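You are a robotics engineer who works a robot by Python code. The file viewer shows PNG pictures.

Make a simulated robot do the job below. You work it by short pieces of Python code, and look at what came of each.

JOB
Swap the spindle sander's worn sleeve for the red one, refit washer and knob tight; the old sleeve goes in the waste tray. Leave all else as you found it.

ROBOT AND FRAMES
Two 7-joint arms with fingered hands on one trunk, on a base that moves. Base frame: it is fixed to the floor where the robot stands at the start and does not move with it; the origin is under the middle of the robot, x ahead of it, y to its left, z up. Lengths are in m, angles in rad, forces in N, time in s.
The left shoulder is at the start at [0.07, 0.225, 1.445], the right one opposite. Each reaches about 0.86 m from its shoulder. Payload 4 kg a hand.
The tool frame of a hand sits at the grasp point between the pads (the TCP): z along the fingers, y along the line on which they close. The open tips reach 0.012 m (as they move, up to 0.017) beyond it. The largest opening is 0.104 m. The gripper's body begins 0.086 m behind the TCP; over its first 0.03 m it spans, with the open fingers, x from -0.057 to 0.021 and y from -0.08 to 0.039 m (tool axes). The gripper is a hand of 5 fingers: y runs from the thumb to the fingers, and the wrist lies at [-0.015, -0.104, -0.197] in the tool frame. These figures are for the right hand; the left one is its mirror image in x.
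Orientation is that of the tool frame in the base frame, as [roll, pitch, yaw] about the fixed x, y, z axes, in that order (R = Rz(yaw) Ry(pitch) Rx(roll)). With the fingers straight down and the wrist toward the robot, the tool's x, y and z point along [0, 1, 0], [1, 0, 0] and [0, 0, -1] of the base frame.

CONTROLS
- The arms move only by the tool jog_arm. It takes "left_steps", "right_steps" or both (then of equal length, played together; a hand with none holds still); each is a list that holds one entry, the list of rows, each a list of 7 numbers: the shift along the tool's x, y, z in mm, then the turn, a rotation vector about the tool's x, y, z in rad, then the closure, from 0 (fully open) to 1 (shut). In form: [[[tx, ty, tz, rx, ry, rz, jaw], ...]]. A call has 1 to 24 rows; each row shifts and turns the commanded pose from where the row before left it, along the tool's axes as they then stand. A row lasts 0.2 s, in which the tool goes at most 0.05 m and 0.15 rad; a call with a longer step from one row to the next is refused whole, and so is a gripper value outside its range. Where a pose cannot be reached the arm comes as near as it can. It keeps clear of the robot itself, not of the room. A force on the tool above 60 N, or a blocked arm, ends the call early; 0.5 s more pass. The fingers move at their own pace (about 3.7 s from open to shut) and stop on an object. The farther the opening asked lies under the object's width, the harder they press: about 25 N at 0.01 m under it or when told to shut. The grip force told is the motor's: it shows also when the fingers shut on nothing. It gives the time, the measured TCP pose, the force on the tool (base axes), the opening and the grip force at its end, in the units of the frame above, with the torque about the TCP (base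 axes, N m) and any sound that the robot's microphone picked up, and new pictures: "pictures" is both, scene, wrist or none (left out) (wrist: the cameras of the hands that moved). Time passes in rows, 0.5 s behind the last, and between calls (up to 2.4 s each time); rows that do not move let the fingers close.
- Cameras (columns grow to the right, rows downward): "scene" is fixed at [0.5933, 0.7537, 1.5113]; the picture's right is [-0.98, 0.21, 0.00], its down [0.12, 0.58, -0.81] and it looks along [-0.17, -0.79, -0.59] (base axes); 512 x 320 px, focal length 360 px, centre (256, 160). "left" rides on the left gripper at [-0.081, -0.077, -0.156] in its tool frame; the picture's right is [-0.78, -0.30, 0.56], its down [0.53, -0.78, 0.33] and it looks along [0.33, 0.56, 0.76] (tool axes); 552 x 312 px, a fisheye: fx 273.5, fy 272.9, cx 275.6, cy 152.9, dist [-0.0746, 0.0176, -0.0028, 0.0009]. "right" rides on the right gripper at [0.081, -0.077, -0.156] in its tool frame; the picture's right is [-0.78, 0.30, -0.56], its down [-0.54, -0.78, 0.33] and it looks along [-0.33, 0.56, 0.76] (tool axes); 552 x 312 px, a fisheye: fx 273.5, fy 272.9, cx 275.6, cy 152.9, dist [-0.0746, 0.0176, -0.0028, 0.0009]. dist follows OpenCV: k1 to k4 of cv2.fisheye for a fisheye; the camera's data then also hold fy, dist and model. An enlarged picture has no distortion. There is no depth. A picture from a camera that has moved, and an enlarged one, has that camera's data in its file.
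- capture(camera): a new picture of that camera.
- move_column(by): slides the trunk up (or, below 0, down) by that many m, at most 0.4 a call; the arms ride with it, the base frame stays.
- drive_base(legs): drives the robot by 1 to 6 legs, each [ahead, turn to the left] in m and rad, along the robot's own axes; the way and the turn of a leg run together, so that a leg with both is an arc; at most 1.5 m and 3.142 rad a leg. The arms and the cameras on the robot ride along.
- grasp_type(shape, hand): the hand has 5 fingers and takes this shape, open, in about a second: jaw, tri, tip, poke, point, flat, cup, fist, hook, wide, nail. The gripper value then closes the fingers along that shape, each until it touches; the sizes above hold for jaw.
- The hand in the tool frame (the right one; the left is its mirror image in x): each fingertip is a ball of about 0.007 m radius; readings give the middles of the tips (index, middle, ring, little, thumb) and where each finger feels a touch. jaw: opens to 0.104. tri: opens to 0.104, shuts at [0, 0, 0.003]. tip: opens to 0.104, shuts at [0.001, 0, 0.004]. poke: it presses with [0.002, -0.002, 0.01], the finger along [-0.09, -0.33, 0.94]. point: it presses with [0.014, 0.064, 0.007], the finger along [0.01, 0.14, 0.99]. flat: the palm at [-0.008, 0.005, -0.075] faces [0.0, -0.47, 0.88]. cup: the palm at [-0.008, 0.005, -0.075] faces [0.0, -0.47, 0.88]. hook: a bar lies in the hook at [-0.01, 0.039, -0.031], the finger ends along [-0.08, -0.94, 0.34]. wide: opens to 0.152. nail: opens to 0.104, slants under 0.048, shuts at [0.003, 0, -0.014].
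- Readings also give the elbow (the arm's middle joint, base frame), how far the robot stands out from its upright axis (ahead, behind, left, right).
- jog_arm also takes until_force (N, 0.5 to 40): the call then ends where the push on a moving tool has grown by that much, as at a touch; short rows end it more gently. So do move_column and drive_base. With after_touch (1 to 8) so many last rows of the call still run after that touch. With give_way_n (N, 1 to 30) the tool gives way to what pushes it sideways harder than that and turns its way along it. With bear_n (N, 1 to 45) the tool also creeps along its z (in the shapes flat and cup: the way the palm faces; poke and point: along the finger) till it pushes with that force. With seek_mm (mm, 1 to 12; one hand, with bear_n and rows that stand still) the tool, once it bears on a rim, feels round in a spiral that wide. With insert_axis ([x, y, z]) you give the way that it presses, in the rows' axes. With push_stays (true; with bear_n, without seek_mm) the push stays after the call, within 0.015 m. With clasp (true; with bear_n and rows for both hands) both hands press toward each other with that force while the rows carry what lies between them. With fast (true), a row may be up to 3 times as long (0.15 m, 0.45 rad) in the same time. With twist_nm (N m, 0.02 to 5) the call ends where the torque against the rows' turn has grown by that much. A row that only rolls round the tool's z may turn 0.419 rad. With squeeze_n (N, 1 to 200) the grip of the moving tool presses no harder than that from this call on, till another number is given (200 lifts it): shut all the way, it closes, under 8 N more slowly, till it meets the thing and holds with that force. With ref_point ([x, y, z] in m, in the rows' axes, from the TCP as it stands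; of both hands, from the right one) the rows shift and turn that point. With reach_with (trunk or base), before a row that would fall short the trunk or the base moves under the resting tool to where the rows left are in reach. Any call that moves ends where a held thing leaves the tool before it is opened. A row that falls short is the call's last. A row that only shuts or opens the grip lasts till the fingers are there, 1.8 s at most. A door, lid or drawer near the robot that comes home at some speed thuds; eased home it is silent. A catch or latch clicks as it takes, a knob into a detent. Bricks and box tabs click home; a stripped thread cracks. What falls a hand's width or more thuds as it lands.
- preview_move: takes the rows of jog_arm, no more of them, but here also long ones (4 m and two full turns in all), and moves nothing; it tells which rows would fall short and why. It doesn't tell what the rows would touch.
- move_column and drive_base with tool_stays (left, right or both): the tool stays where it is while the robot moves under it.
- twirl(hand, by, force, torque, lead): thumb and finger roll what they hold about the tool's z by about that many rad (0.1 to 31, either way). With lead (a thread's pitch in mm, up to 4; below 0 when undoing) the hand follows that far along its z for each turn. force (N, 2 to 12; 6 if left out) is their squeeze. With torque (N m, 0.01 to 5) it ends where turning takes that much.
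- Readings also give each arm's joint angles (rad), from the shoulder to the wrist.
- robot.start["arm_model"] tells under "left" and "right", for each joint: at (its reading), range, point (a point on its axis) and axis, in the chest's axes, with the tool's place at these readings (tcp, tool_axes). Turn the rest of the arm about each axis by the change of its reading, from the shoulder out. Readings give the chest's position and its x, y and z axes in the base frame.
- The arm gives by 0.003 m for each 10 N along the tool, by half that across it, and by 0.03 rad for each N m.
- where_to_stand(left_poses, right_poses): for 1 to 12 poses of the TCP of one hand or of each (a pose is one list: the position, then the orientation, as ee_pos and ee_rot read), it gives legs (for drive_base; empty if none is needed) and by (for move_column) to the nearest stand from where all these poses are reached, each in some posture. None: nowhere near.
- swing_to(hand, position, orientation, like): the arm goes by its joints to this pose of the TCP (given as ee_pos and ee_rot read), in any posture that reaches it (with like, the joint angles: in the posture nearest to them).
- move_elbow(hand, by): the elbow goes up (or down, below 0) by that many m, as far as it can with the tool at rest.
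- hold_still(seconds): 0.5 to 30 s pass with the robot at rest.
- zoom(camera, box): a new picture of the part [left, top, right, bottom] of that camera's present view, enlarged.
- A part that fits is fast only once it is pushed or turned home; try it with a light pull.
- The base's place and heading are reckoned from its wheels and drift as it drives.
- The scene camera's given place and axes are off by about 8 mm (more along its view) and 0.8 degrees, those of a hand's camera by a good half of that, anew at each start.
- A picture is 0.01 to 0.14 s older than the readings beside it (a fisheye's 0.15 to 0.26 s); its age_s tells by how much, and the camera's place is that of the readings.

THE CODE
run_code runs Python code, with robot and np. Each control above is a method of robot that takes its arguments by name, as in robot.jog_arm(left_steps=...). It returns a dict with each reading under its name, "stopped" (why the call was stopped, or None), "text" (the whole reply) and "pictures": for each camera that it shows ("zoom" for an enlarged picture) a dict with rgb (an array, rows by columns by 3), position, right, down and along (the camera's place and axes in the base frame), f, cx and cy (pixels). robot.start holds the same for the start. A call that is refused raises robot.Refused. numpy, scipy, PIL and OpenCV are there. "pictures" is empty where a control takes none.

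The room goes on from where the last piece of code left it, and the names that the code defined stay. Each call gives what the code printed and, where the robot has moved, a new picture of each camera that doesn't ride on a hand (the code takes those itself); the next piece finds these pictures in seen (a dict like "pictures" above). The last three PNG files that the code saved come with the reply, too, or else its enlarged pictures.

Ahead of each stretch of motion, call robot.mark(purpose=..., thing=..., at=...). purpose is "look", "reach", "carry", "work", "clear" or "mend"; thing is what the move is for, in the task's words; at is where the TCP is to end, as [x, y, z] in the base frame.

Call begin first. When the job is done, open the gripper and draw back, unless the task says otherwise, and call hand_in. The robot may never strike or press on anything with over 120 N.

Request:
begin()

```text
The code runs in /workdir/runs/start0.
t: 0.0
left_ee_pos: [0.4901, 0.3645, 1.2764]
left_ee_rot: [-3.141, 0.0, 1.571]
left_wrist_force: [-0.2, -0.1, -0.8]
left_ft_torque: [0.0, -0.01, 0.03]
left_gripper_width: 0.1037
left_finger_force: 0.1
left_shape: jaw
left_fingertips: [[-0.006, 0.0575, 0.0027], [0.011, 0.0583, 0.0045], [0.0281, 0.0603, -0.0002], [0.0432, 0.0573, -0.0189], [-0.0001, -0.0591, 0.0017]]
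left_joint angles: [0.461, 1.084, -0.099, 2.101, 1.009, -1.571, 0.51]
left_elbow: [0.153, 0.5167, 1.313]
right_ee_pos: [0.5226, -0.0949, 1.2272]
right_ee_rot: [-3.141, -0.001, 1.57]
right_wrist_force: [-0.6, 0.7, -0.8]
right_ft_torque: [0.02, -0.04, 0.03]
right_gripper_width: 0.1037
right_finger_force: 0.0
right_shape: jaw
right_fingertips: [[0.0058, 0.0572, 0.0033], [-0.0106, 0.0582, 0.0044], [-0.028, 0.0587, -0.0005], [-0.0432, 0.0565, -0.0194], [0.0, -0.0583, 0.0027]]
right_joint angles: [0.592, 0.045, -0.419, 2.044, 0.021, -1.977, 0.429]
right_elbow: [0.2676, -0.2297, 1.1779]
trunk travel left (down, up): [-0.94, 0.0]
robot x, y, heading: [0.0012, -0.0026, -0.001]
stands out: [0.6, 0.27, 0.596, 0.308]
chest position: [0.0002, -0.001, 1.4446]
chest axes: [[1.0, 0.0, -0.0002], [0.0, 1.0, -0.0002], [0.0002, 0.0002, 1.0]]
at 0 s; pictures: scene
```

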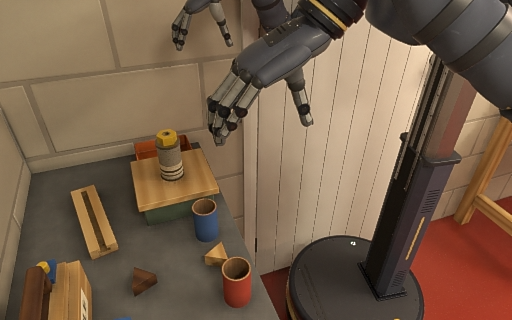

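```python
from PIL import Image
import json
def sv(p,name,s=1):
    im=Image.fromarray(np.asarray(p['rgb']).astype('uint8'))
    if s!=1: im=im.resize((int(im.width*s),int(im.height*s)),Image.LANCZOS)
    im.save(name)
print(robot.start.keys())
print(robot.start['arm_model'])
p=robot.capture(camera='scene'); print(p.keys()); sc=p['pictures']['scene']; print({k:v for k,v in sc.items() if k!='rgb'})
sv(sc,'s.png',2.5)
for c in ['left','right']:
    p=robot.capture(camera=c); q=p['pictures'][c]; print({k:v for k,v in q.items() if k!='rgb'}); sv(q,c+'.png',2.2)
    globals()[c+'0']=q
```

```text
dict_keys(['stopped', 'text', 't', 'left_ee_pos', 'left_ee_rot', 'left_wrist_force', 'left_ft_torque', 'left_gripper_width', 'left_finger_force', 'left_shape', 'left_fingertips', 'left_joint angles', 'left_elbow', 'right_ee_pos', 'right_ee_rot', 'right_wrist_force', 'right_ft_torque', 'right_gripper_width', 'right_finger_force', 'right_shape', 'right_fingertips', 'right_joint angles', 'right_elbow', 'trunk travel left (down, up)', 'robot x, y, heading', 'stands out', 'chest position', 'chest axes', 'pictures', 'arm_model'])
{'left': {'at': [0.46007, 1.08385, -0.09966, 2.10155, 1.00828, -1.57062, 0.50964], 'range': [[-1.15192, 2.96706], [-0.40143, 2.56563], [-2.56563, 2.56563], [0.03491, 2.51327], [-2.86234, 2.86234], [-2.00713, 2.00713], [-3.00197, 3.00197]], 'point': [[0.0698, 0.1548, 0.0001], [0.0698, 0.2248, 0.0001], [0.0903, 0.3123, -0.0414], [0.1569, 0.5155, -0.1309], [0.2391, 0.4819, -0.0824], [0.3861, 0.3791, 0.0284], [0.4192, 0.3791, -0.0156]], 'axis': [[0.0, -1.0, -0.0002], [0.896, -0.0001, 0.4441], [-0.2078, -0.8838, 0.4191], [0.3014, -0.4655, -0.8322], [-0.6973, 0.4876, -0.5253], [-0.3893, -0.8731, -0.2936], [-0.6018, -0.0001, 0.7986]], 'slides': [False, False, False, False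, False, False, False], 'tcp': [0.4906, 0.3641, -0.1689], 'tool_axes': [[-0.0003, 1.0, 0.0], [1.0, 0.0003, 0.0], [0.0, 0.0, -1.0]]}, 'right': {'at': [0.59202, 0.04503, -0.41853, 2.04361, 0.02025, -1.97711, 0.42883], 'range': [[-1.15192, 2.96706], [-0.40143, 2.56563], [-2.56563, 2.56563], [0.03491, 2.51327], [-2.86234, 2.86234], [-2.00713, 2.00713], [-3.00197, 3.00197]], 'point': [[0.0698, -0.1552, 0.0001], [0.0698, -0.2252, 0.0], [0.125, -0.2297, -0.082], [0.2691, -0.2319, -0.2636], [0.3287, -0.1911, -0.1927], [0.4194, -0.1107, -0.0203], [0.4525, -0.1107, -0.0642]], 'axis': [[0.0, -1.0, -0.0002], [-0.8298, 0.0001, -0.5581], [0.5575, -0.0449, -0.8289], [0.3143, -0.9128, 0.2608], [0.4302, 0.3819, 0.818], [0.3314, -0.9097, 0.2504], [0.6014, -0.0009, -0.7989]], 'slides': [False, False, False, False, False, False, False], 'tcp': [0.5237, -0.0958, -0.2176], 'tool_axes': [[0.0009, 1.0, -0.0004], [1.0, -0.0009, -0.0005], [-0.0005, -0.0004, -1.0]]}}
dict_keys(['stopped', 'text', 'taken', 'pictures'])
{'position': array([0.5933, 0.7537, 1.5113]), 'right': array([-0.9786,  0.2059,  0.    ]), 'down': array([ 0.1213,  0.5768, -0.8078]), 'along': array([-0.1663, -0.7905, -0.5894]), 'f': 359.5, 'cx': 256.0, 'cy': 160.0, 'age_s': 0.038}
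{'position': array([0.4148, 0.2841, 1.4313]), 'right': array([-0.2957, -0.776 , -0.5571]), 'down': array([-0.777 ,  0.5347, -0.3323]), 'along': array([ 0.5558,  0.3346, -0.761 ]), 'f': 273.5, 'cx': 275.6, 'cy': 152.9, 'fy': 272.9, 'dist': array([-0.0746,  0.0176, -0.0028,  0.0009]), 'model': 'fisheye', 'age_s': 0.202}
{'position': array([ 0.4471, -0.0128,  1.384 ]), 'right': array([ 0.2951, -0.7766,  0.5566]), 'down': array([-0.7776, -0.5338, -0.3324]), 'along': array([ 0.5552, -0.3346, -0.7614]), 'f': 273.5, 'cx': 275.6, 'cy': 152.9, 'fy': 272.9, 'dist': array([-0.0746,  0.0176, -0.0028,  0.0009]), 'model': 'fisheye', 'age_s': 0.199}
at 0 s; pictures: s.png, left.png, right.png
```

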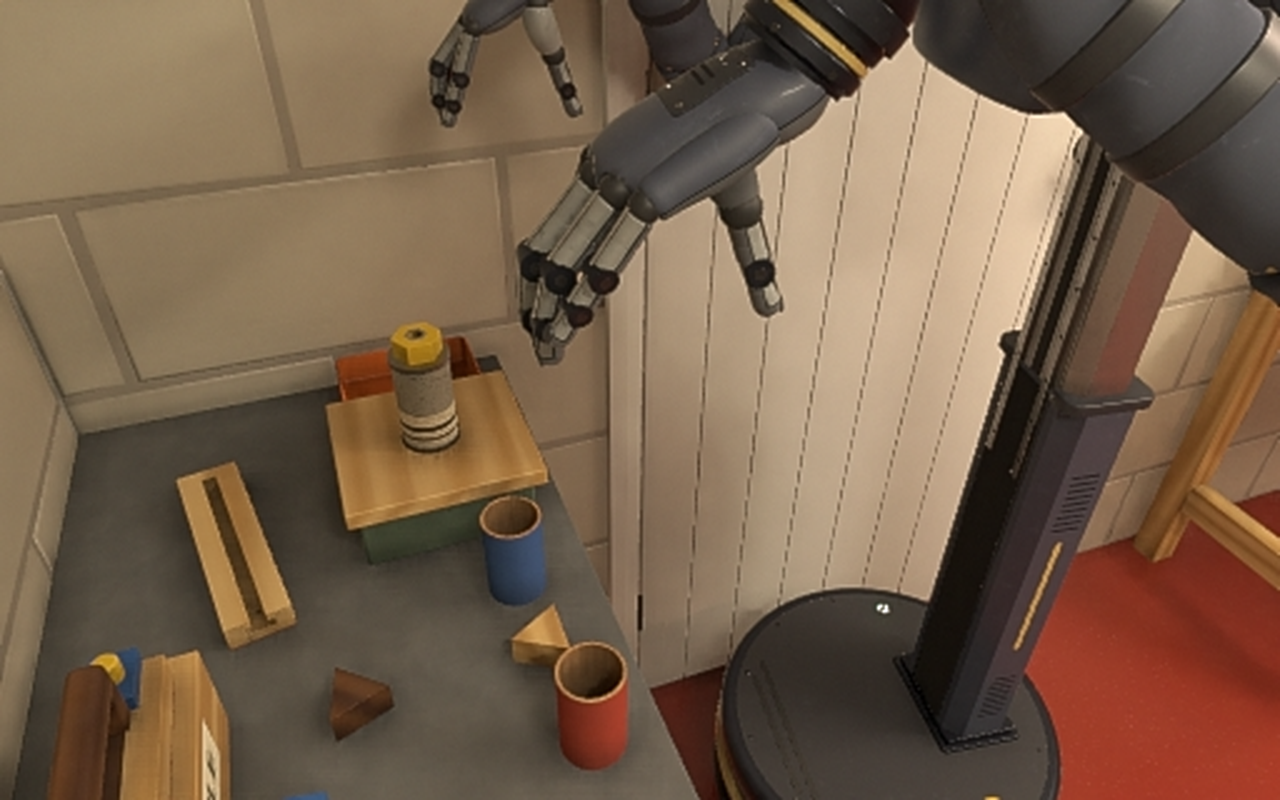

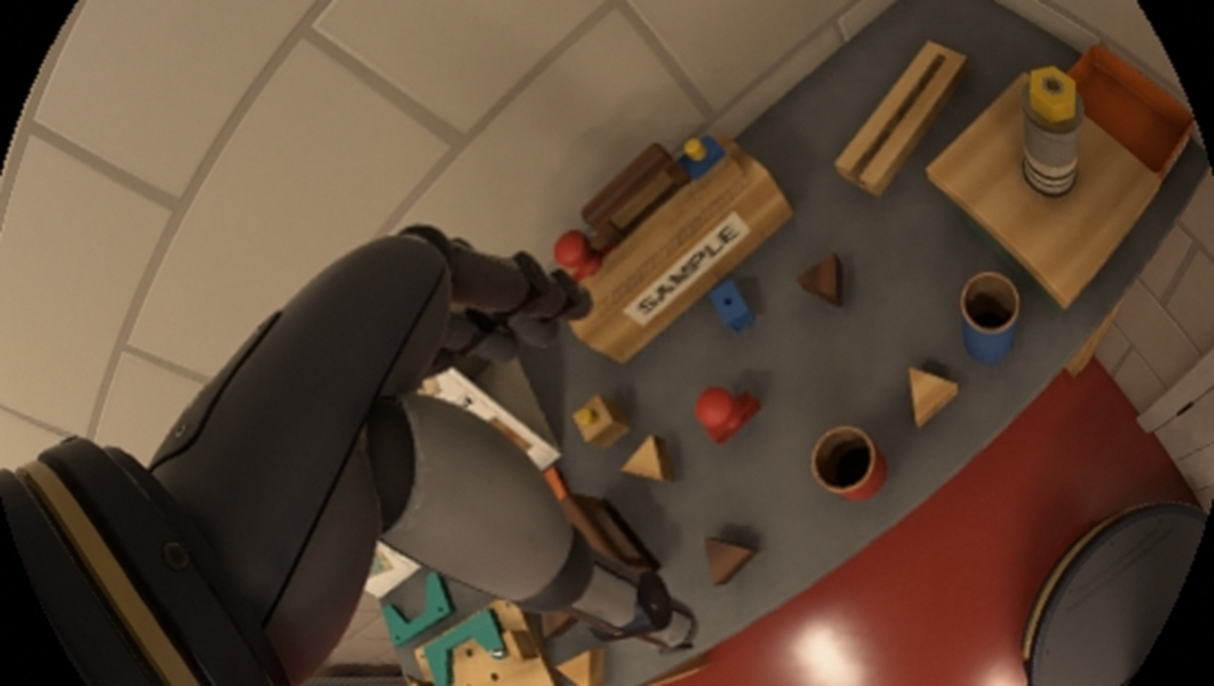

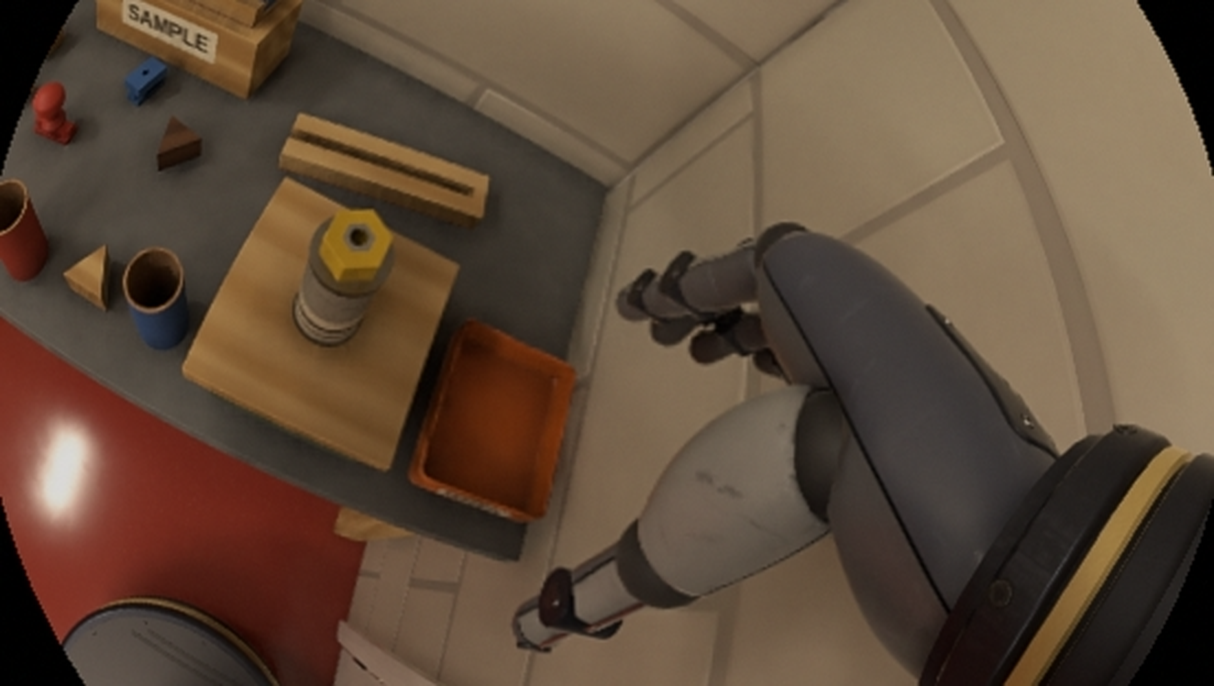

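```python
def zm(cam,box,name=None,s=1):
    r=robot.zoom(camera=cam,box=box); q=r['pictures']['zoom']
    if name: sv(q,name,s)
    return q
zs=zm('scene',[120,115,230,235],'a.png'); print({k:(v if k!='rgb' else v.shape) for k,v in zs.items()})
zl=zm('left',[415,10,545,150],'b.png'); print({k:(v if k!='rgb' else v.shape) for k,v in zl.items()})
zr=zm('right',[70,70,220,220],'c.png'); print({k:(v if k!='rgb' else v.shape) for k,v in zr.items()})
```

```text
{'position': array([0.5933, 0.7537, 1.5113]), 'right': array([-0.9786,  0.2059,  0.    ]), 'down': array([ 0.1213,  0.5768, -0.8078]), 'along': array([-0.1663, -0.7905, -0.5894]), 'f': 958.8, 'cx': 472.0, 'cy': 120.0, 'age_s': 0.038, 'rgb': (320, 512, 3)}
{'position': array([0.4148, 0.2841, 1.4313]), 'right': array([-0.2957, -0.776 , -0.5571]), 'down': array([-0.777 ,  0.5347, -0.3323]), 'along': array([ 0.5558,  0.3346, -0.761 ]), 'f': 258.8, 'cx': -3.2, 'cy': 554.9, 'age_s': 0.202, 'rgb': (552, 552, 3)}
{'position': array([ 0.4471, -0.0128,  1.384 ]), 'right': array([ 0.2951, -0.7766,  0.5566]), 'down': array([-0.7776, -0.5338, -0.3324]), 'along': array([ 0.5552, -0.3346, -0.7614]), 'f': 651.6, 'cx': 686.6, 'cy': 304.6, 'age_s': 0.199, 'rgb': (552, 552, 3)}
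at 0 s; pictures: a.png, b.png, c.png
```

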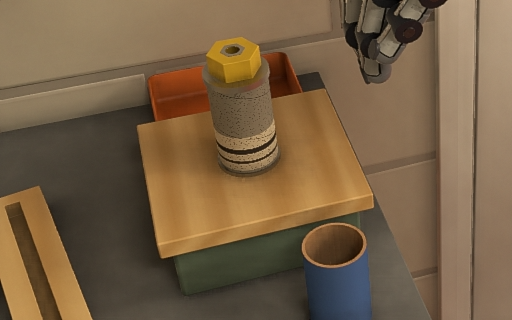

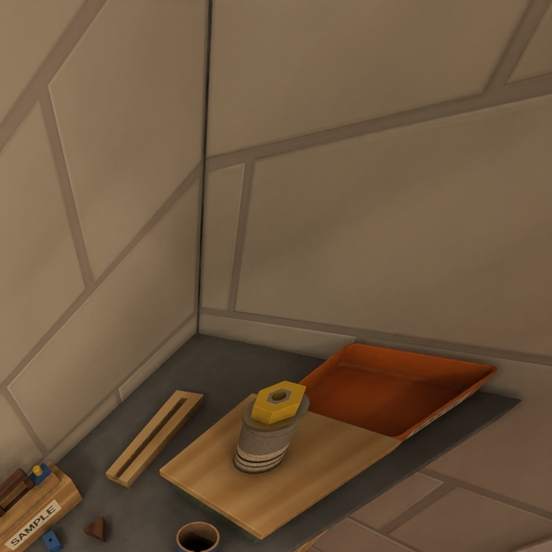

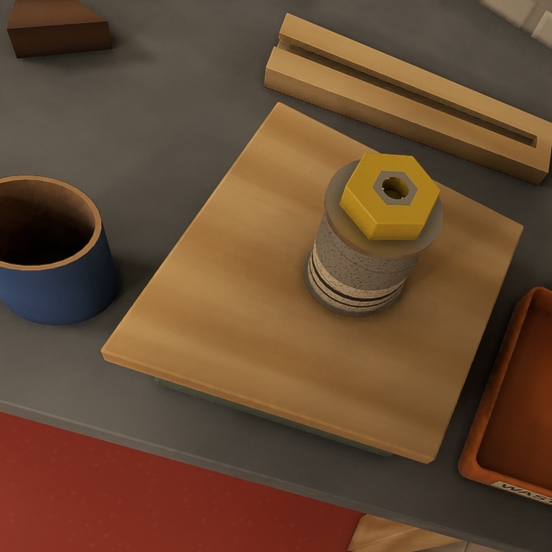

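```python
zs2=zm('scene',[135,122,205,186],'a.png',2.5); print({k:(v if k!='rgb' else v.shape) for k,v in zs2.items()})
zl2=zm('left',[455,24,500,94],'b.png',2); print({k:(v if k!='rgb' else v.shape) for k,v in zl2.items()})
zr2=zm('right',[128,88,186,160],'c.png',2); print({k:(v if k!='rgb' else v.shape) for k,v in zr2.items()})
```

```text
{'position': array([0.5933, 0.7537, 1.5113]), 'right': array([-0.9786,  0.2059,  0.    ]), 'down': array([ 0.1213,  0.5768, -0.8078]), 'along': array([-0.1663, -0.7905, -0.5894]), 'f': 1797.7, 'cx': 686.0, 'cy': 190.0, 'age_s': 0.038, 'rgb': (320, 512, 3)}
{'position': array([0.4148, 0.2841, 1.4313]), 'right': array([-0.2957, -0.776 , -0.5571]), 'down': array([-0.777 ,  0.5347, -0.3323]), 'along': array([ 0.5558,  0.3346, -0.761 ]), 'f': 1012.3, 'cx': -834.3, 'cy': 812.1, 'age_s': 0.202, 'rgb': (552, 552, 3)}
{'position': array([ 0.4471, -0.0128,  1.384 ]), 'right': array([ 0.2951, -0.7766,  0.5566]), 'down': array([-0.7776, -0.5338, -0.3324]), 'along': array([ 0.5552, -0.3346, -0.7614]), 'f': 1789.9, 'cx': 1148.6, 'cy': 498.8, 'age_s': 0.199, 'rgb': (552, 552, 3)}
at 0 s; pictures: a.png, b.png, c.png
```

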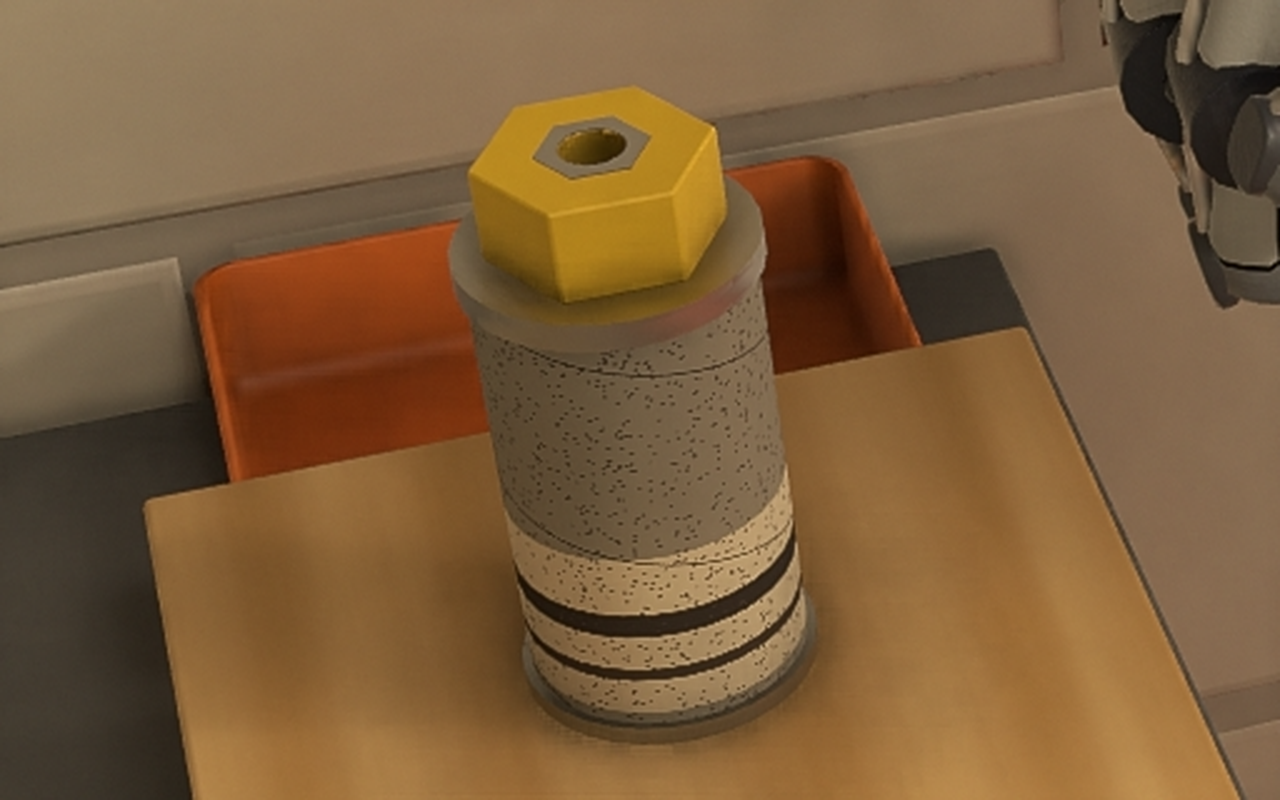

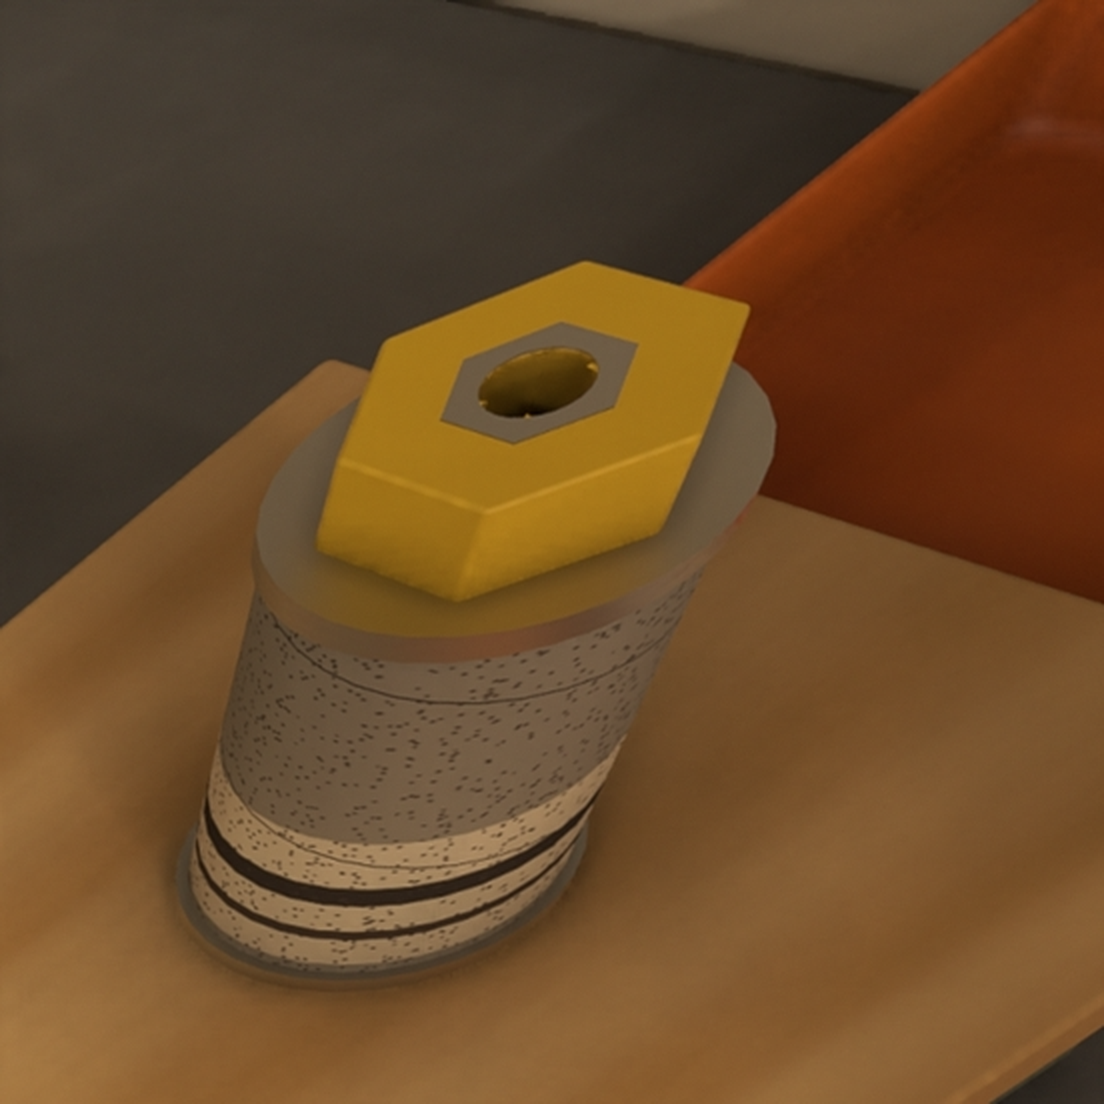

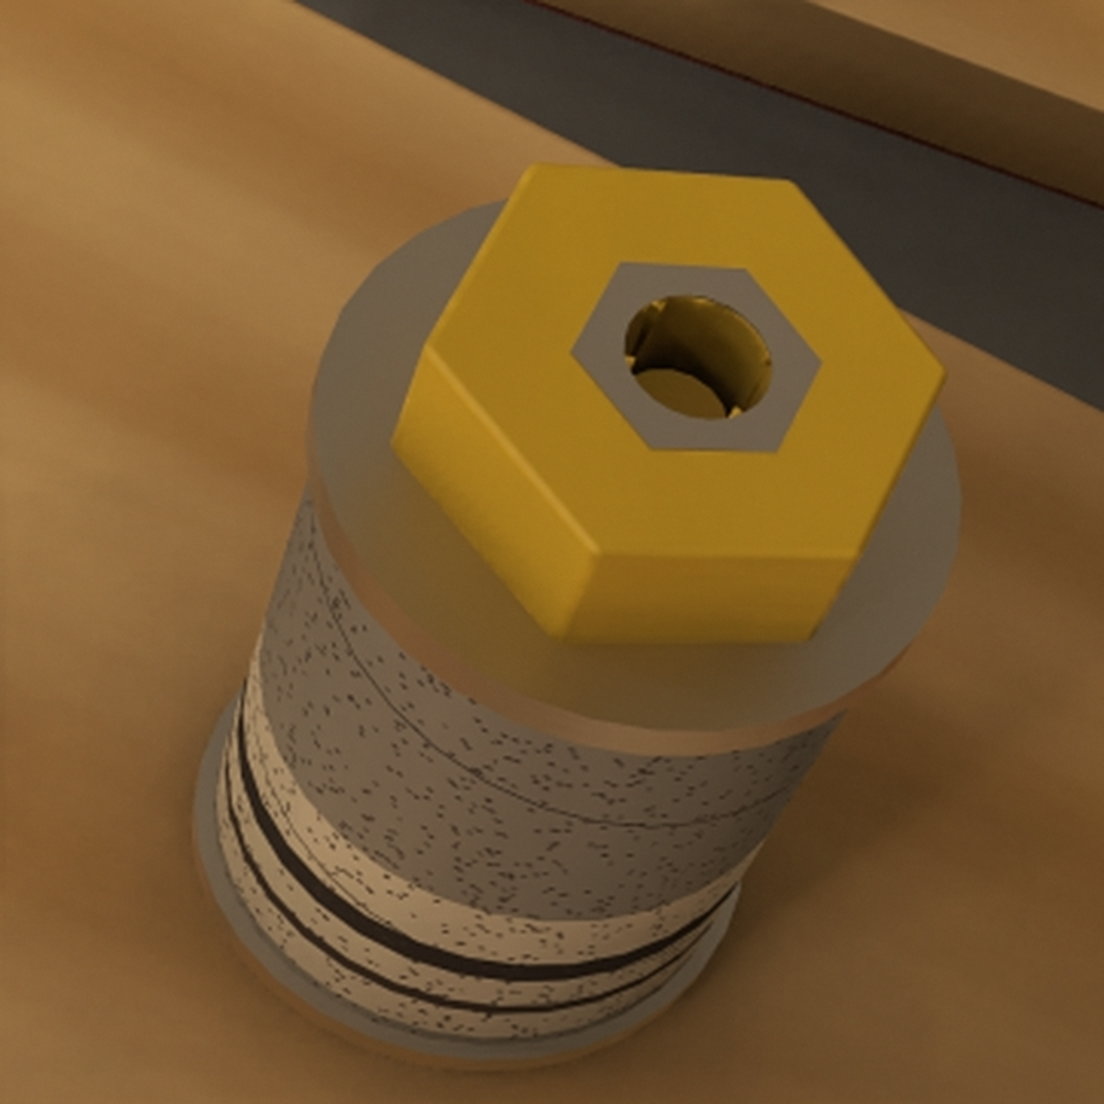

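```python
import cv2
from scipy.spatial.transform import Rotation as Rot
from scipy.optimize import least_squares
np.set_printoptions(precision=4,suppress=True,linewidth=150)
def Rc(c):
    M=np.stack([c['right'],c['down'],c['along']],1); u,s,vt=np.linalg.svd(M); return u@vt
def ray(c,u,v,s=1):
    u=(u)/s; v=(v)/s   # continuous coordinates, corner origin
    if c.get('model')=='fisheye':
        K=np.array([[c['f'],0,c['cx']],[0,c['fy'],c['cy']],[0,0,1.]])
        x,y=cv2.fisheye.undistortPoints(np.array([[[u,v]]],float),K,np.array(c['dist'],float))[0,0]
    else: x,y=(u-c['cx'])/c['f'],(v-c['cy'])/c['f']
    d=Rc(c)@np.array([x,y,1.]); return np.array(c['position'],float),d/np.linalg.norm(d)
def proj(c,P,s=1):
    P=np.atleast_2d(P); q=(P-c['position'])@Rc(c)
    if c.get('model')=='fisheye':
        r=np.hypot(q[:,0],q[:,1]); th=np.arctan2(r,q[:,2]); k=c['dist']; td=th*(1+k[0]*th**2+k[1]*th**4+k[2]*th**6+k[3]*th**8)
        return s*np.stack([c['cx']+c['f']*td*q[:,0]/r,c['cy']+c['fy']*td*q[:,1]/r],1)
    return s*np.stack([c['cx']+c['f']*q[:,0]/q[:,2],c['cy']+c['f']*q[:,1]/q[:,2]],1)
def tri(rs):
    A=np.zeros((3,3));b=np.zeros(3)
    for o,d in rs:
        M=np.eye(3)-np.outer(d,d);A+=M;b+=M@o
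    P=np.linalg.solve(A,b); return P,[round(1000*np.linalg.norm(np.cross(P-o,d)),1) for o,d in rs]
def atz(r,z): o,d=r; return o+d*(z-o[2])/d[2]
cs=ray(zs2,592,147,2.5); cl=ray(zl2,539,382,2); cr=ray(zr2,698,357,2)
print(tri([cs,cl,cr]),tri([cl,cr]),tri([cs,cr]))
z=tri([cs,cl,cr])[0][2]
hs=[(470,174),(516,107),(637,85),(716,127),(673,194),(549,215)]
hl=[(385,340),(585,261),(750,306),(700,437),(486,511),(341,459)]
hr=[(533,163),(793,181),(946,372),(860,553),(597,552),(427,348)]
for c,h,s in [(zs2,hs,2.5),(zl2,hl,2),(zr2,hr,2)]:
    P=np.array([atz(ray(c,*p,s),z) for p in h]); m=P.mean(0); print(m); print(np.linalg.norm(P-m,axis=1),np.degrees(np.arctan2(P[:,1]-m[1],P[:,0]-m[0])))
# table corners
T=[((137,126),(251,393),(523,227)),((326,89),(401,438),(436,457)),((373,197),(262,535),(102,350)),((159,248),(160,468),(279,102))]
for a,b,c in T: print(tri([ray(zs,*a),ray(zl,*b),ray(zr,*c)]))
```

```text
(array([0.6421, 0.0207, 1.0661]), [np.float64(10.0), np.float64(4.1), np.float64(6.5)]) (array([0.6348, 0.023 , 1.0687]), [np.float64(0.9), np.float64(0.9)]) (array([0.6439, 0.0218, 1.0671]), [np.float64(8.2), np.float64(8.2)])
[0.6512 0.0127 1.0661]
[0.0228 0.0234 0.0235 0.0228 0.0234 0.0228] [  10.007   -52.3722 -110.6304 -171.3644  127.0773   68.9314]
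[0.6372 0.0214 1.0661]
[0.023  0.0228 0.0228 0.0231 0.0227 0.0225] [   8.6716  -51.5007 -112.1095 -171.9973  128.0614   68.1149]
[0.635  0.0231 1.0661]
[0.0229 0.0228 0.0227 0.0228 0.0228 0.0228] [  68.8357    8.3495  -52.0947 -110.9827 -171.4101  128.1503]
(array([ 0.7507, -0.0546,  0.9437]), [np.float64(11.4), np.float64(2.4), np.float64(9.0)])
(array([ 0.5627, -0.082 ,  0.9471]), [np.float64(10.1), np.float64(2.3), np.float64(7.9)])
(array([0.5349, 0.0965, 0.9456]), [np.float64(11.0), np.float64(3.8), np.float64(7.2)])
(array([0.7226, 0.1235, 0.9446]), [np.float64(8.2), np.float64(2.4), np.float64(7.6)])
at 0 s; pictures: none, as the robot has not moved
```

```python
zs3=zm('scene',[180,190,280,315],'a.png',2.5)
zl3=zm('left',[355,170,425,240],'b.png',2)
zr3=zm('right',[0,75,95,165],'c.png',2)
```

```text
at 0 s; pictures: a.png, b.png, c.png
```

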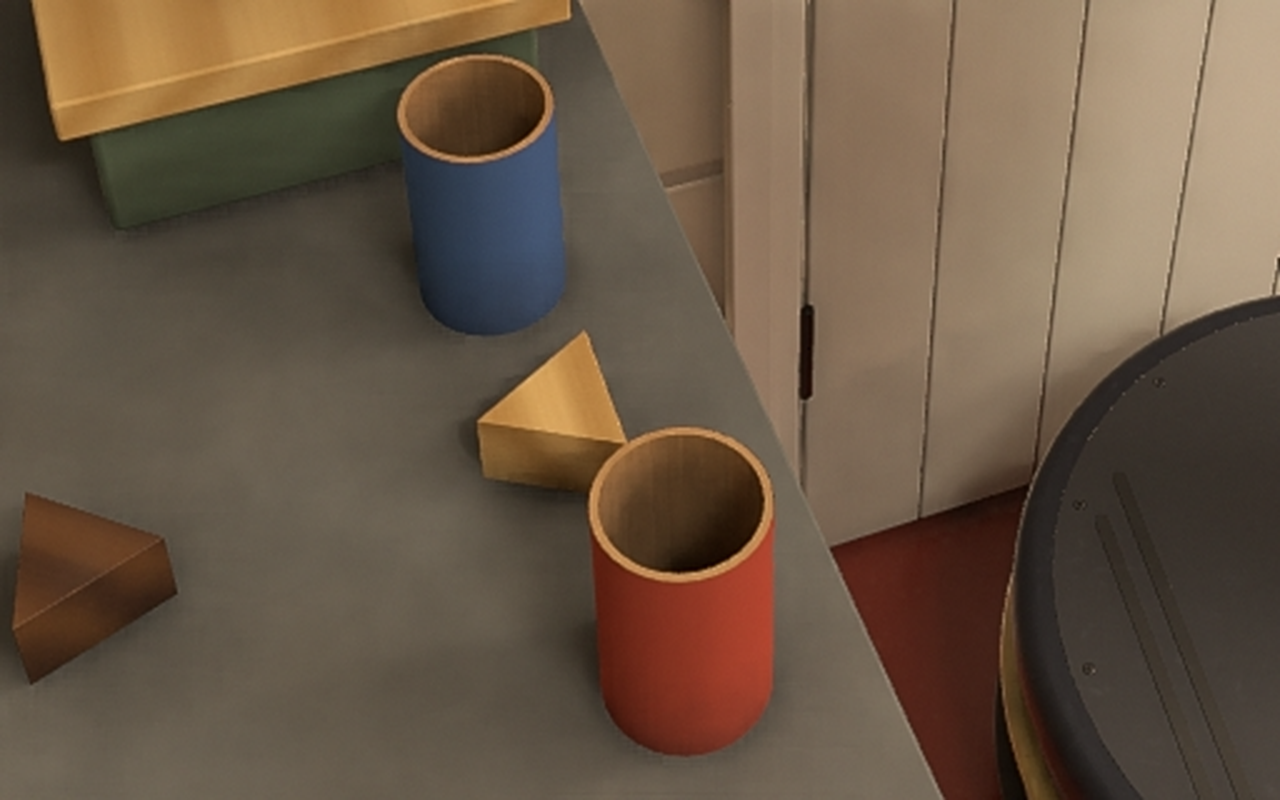

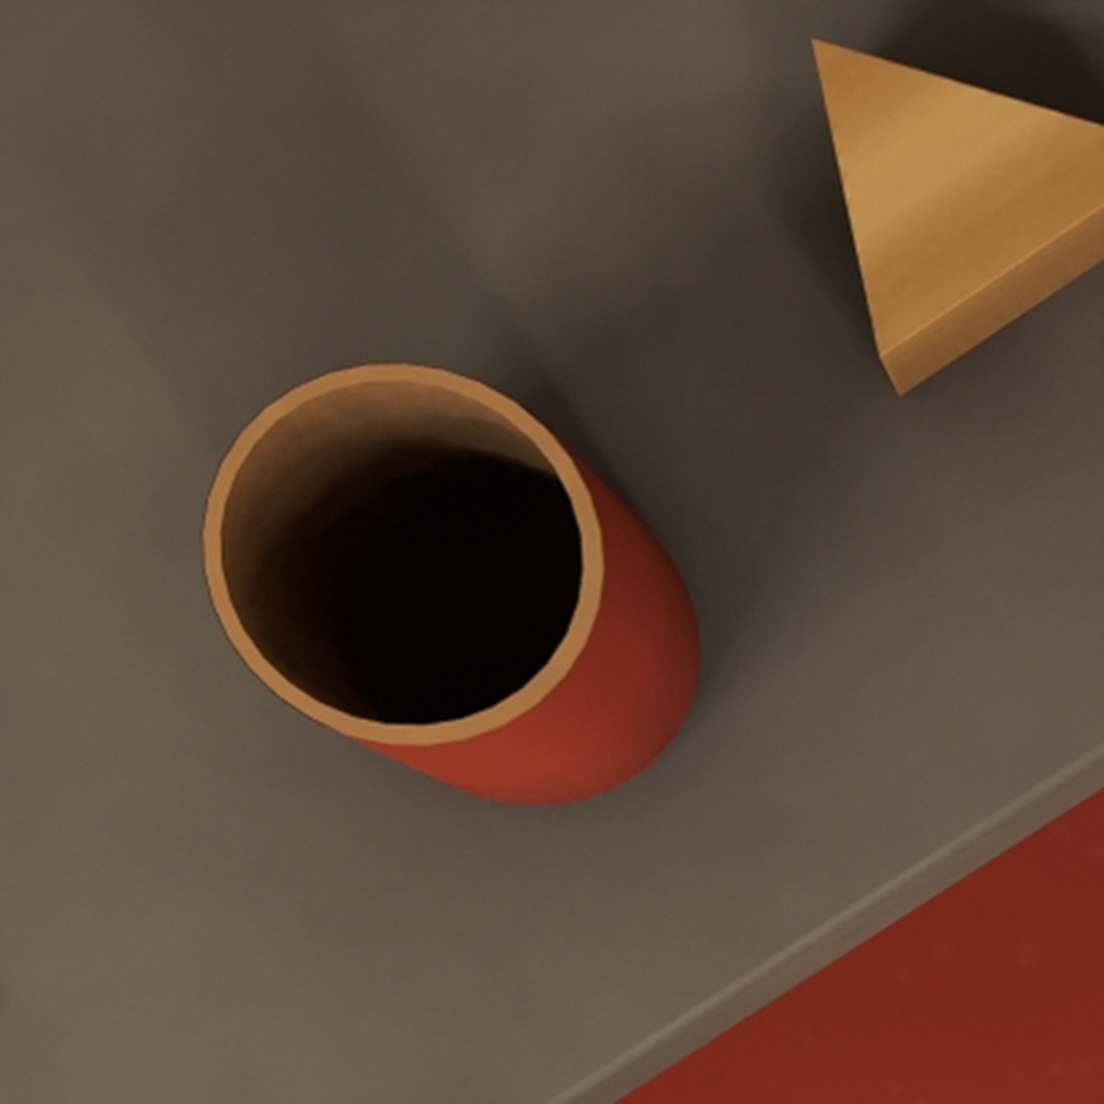

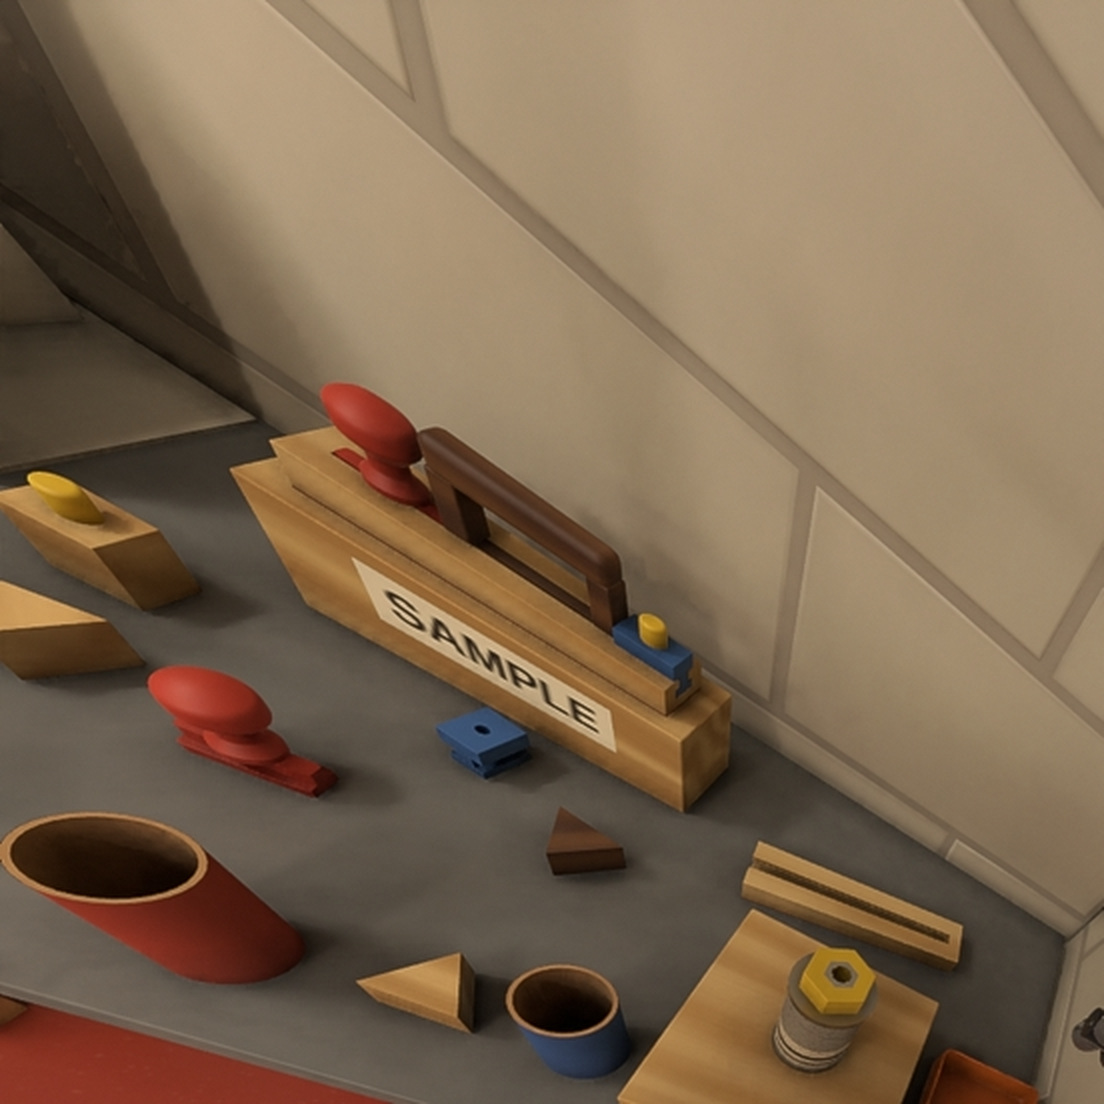

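```python
print('red top',tri([ray(zl3,403,554,2),ray(zr3,108,857,2)]), tri([ray(zl3,403,554,2),ray(zs3,682,504,2.5)]))
print('tri bottom',tri([ray(zl3,901,396,2),ray(zs3,623,495,2.5)]))
print('tri top',tri([ray(zl3,812,39,2),ray(zr3,461,953,2)]),tri([ray(zl3,881,357,2),ray(zr3,357,984,2)]))
print('bench back corner',tri([ray(zl,199,334),ray(zr3,1064,937,2)]))
print('bench front corner',tri([ray(zl,521,399),ray(right0,518,560,2.2)]))
for a,b in [((353,343),(467,320)),((497,367),(541,521))]:
    pass
print('tray far right',tri([ray(zl,353,343),ray(right0,577,367,2.2)]))
print('tray near right',tri([ray(zl,497,367),ray(right0,541,521,2.2)]))
for a,b,c in T: print(tri([ray(zl,*b),ray(zr,*c)]))
# wall/floor line from the scene
for p in [(652,688),(725,668),(1065,553),(1270,497)]: print(atz(ray(sc,*p,2.5),0))
zr4=zm('right',[175,135,275,260],'a.png',2)
zs4=zm('scene',[220,0,512,320],'b.png',2.5)
zr5=zm('right',[70,130,200,240],'c.png',2)
```

```text
red top (array([0.5261, 0.3372, 0.9551]), [np.float64(0.6), np.float64(0.6)]) (array([0.535 , 0.3354, 0.9504]), [np.float64(7.5), np.float64(7.5)])
tri bottom (array([0.5444, 0.2651, 0.8657]), [np.float64(9.4), np.float64(9.4)])
tri top (array([0.5816, 0.2489, 0.8936]), [np.float64(1.6), np.float64(1.6)]) (array([0.5339, 0.268 , 0.8925]), [np.float64(2.0), np.float64(2.0)])
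bench back corner (array([ 1.0264, -0.1669,  0.8654]), [np.float64(0.7), np.float64(0.7)])
bench front corner (array([ 0.5543, -0.237 ,  0.8666]), [np.float64(2.5), np.float64(2.5)])
tray far right (array([ 0.7424, -0.2041,  0.9082]), [np.float64(0.5), np.float64(0.5)])
tray near right (array([ 0.5914, -0.2283,  0.9041]), [np.float64(4.2), np.float64(4.2)])
(array([ 0.7432, -0.0517,  0.9449]), [np.float64(3.1), np.float64(3.1)])
(array([ 0.5566, -0.0789,  0.9506]), [np.float64(2.5), np.float64(2.5)])
(array([0.5291, 0.098 , 0.9468]), [np.float64(1.5), np.float64(1.5)])
(array([0.7138, 0.1241, 0.9512]), [np.float64(2.8), np.float64(2.8)])
[ 0.343  -0.3205  0.    ]
[ 0.188  -0.3367  0.    ]
[-0.6716 -0.4832  0.    ]
[-1.2812 -0.5507  0.    ]
at 0 s; pictures: a.png, b.png, c.png
```

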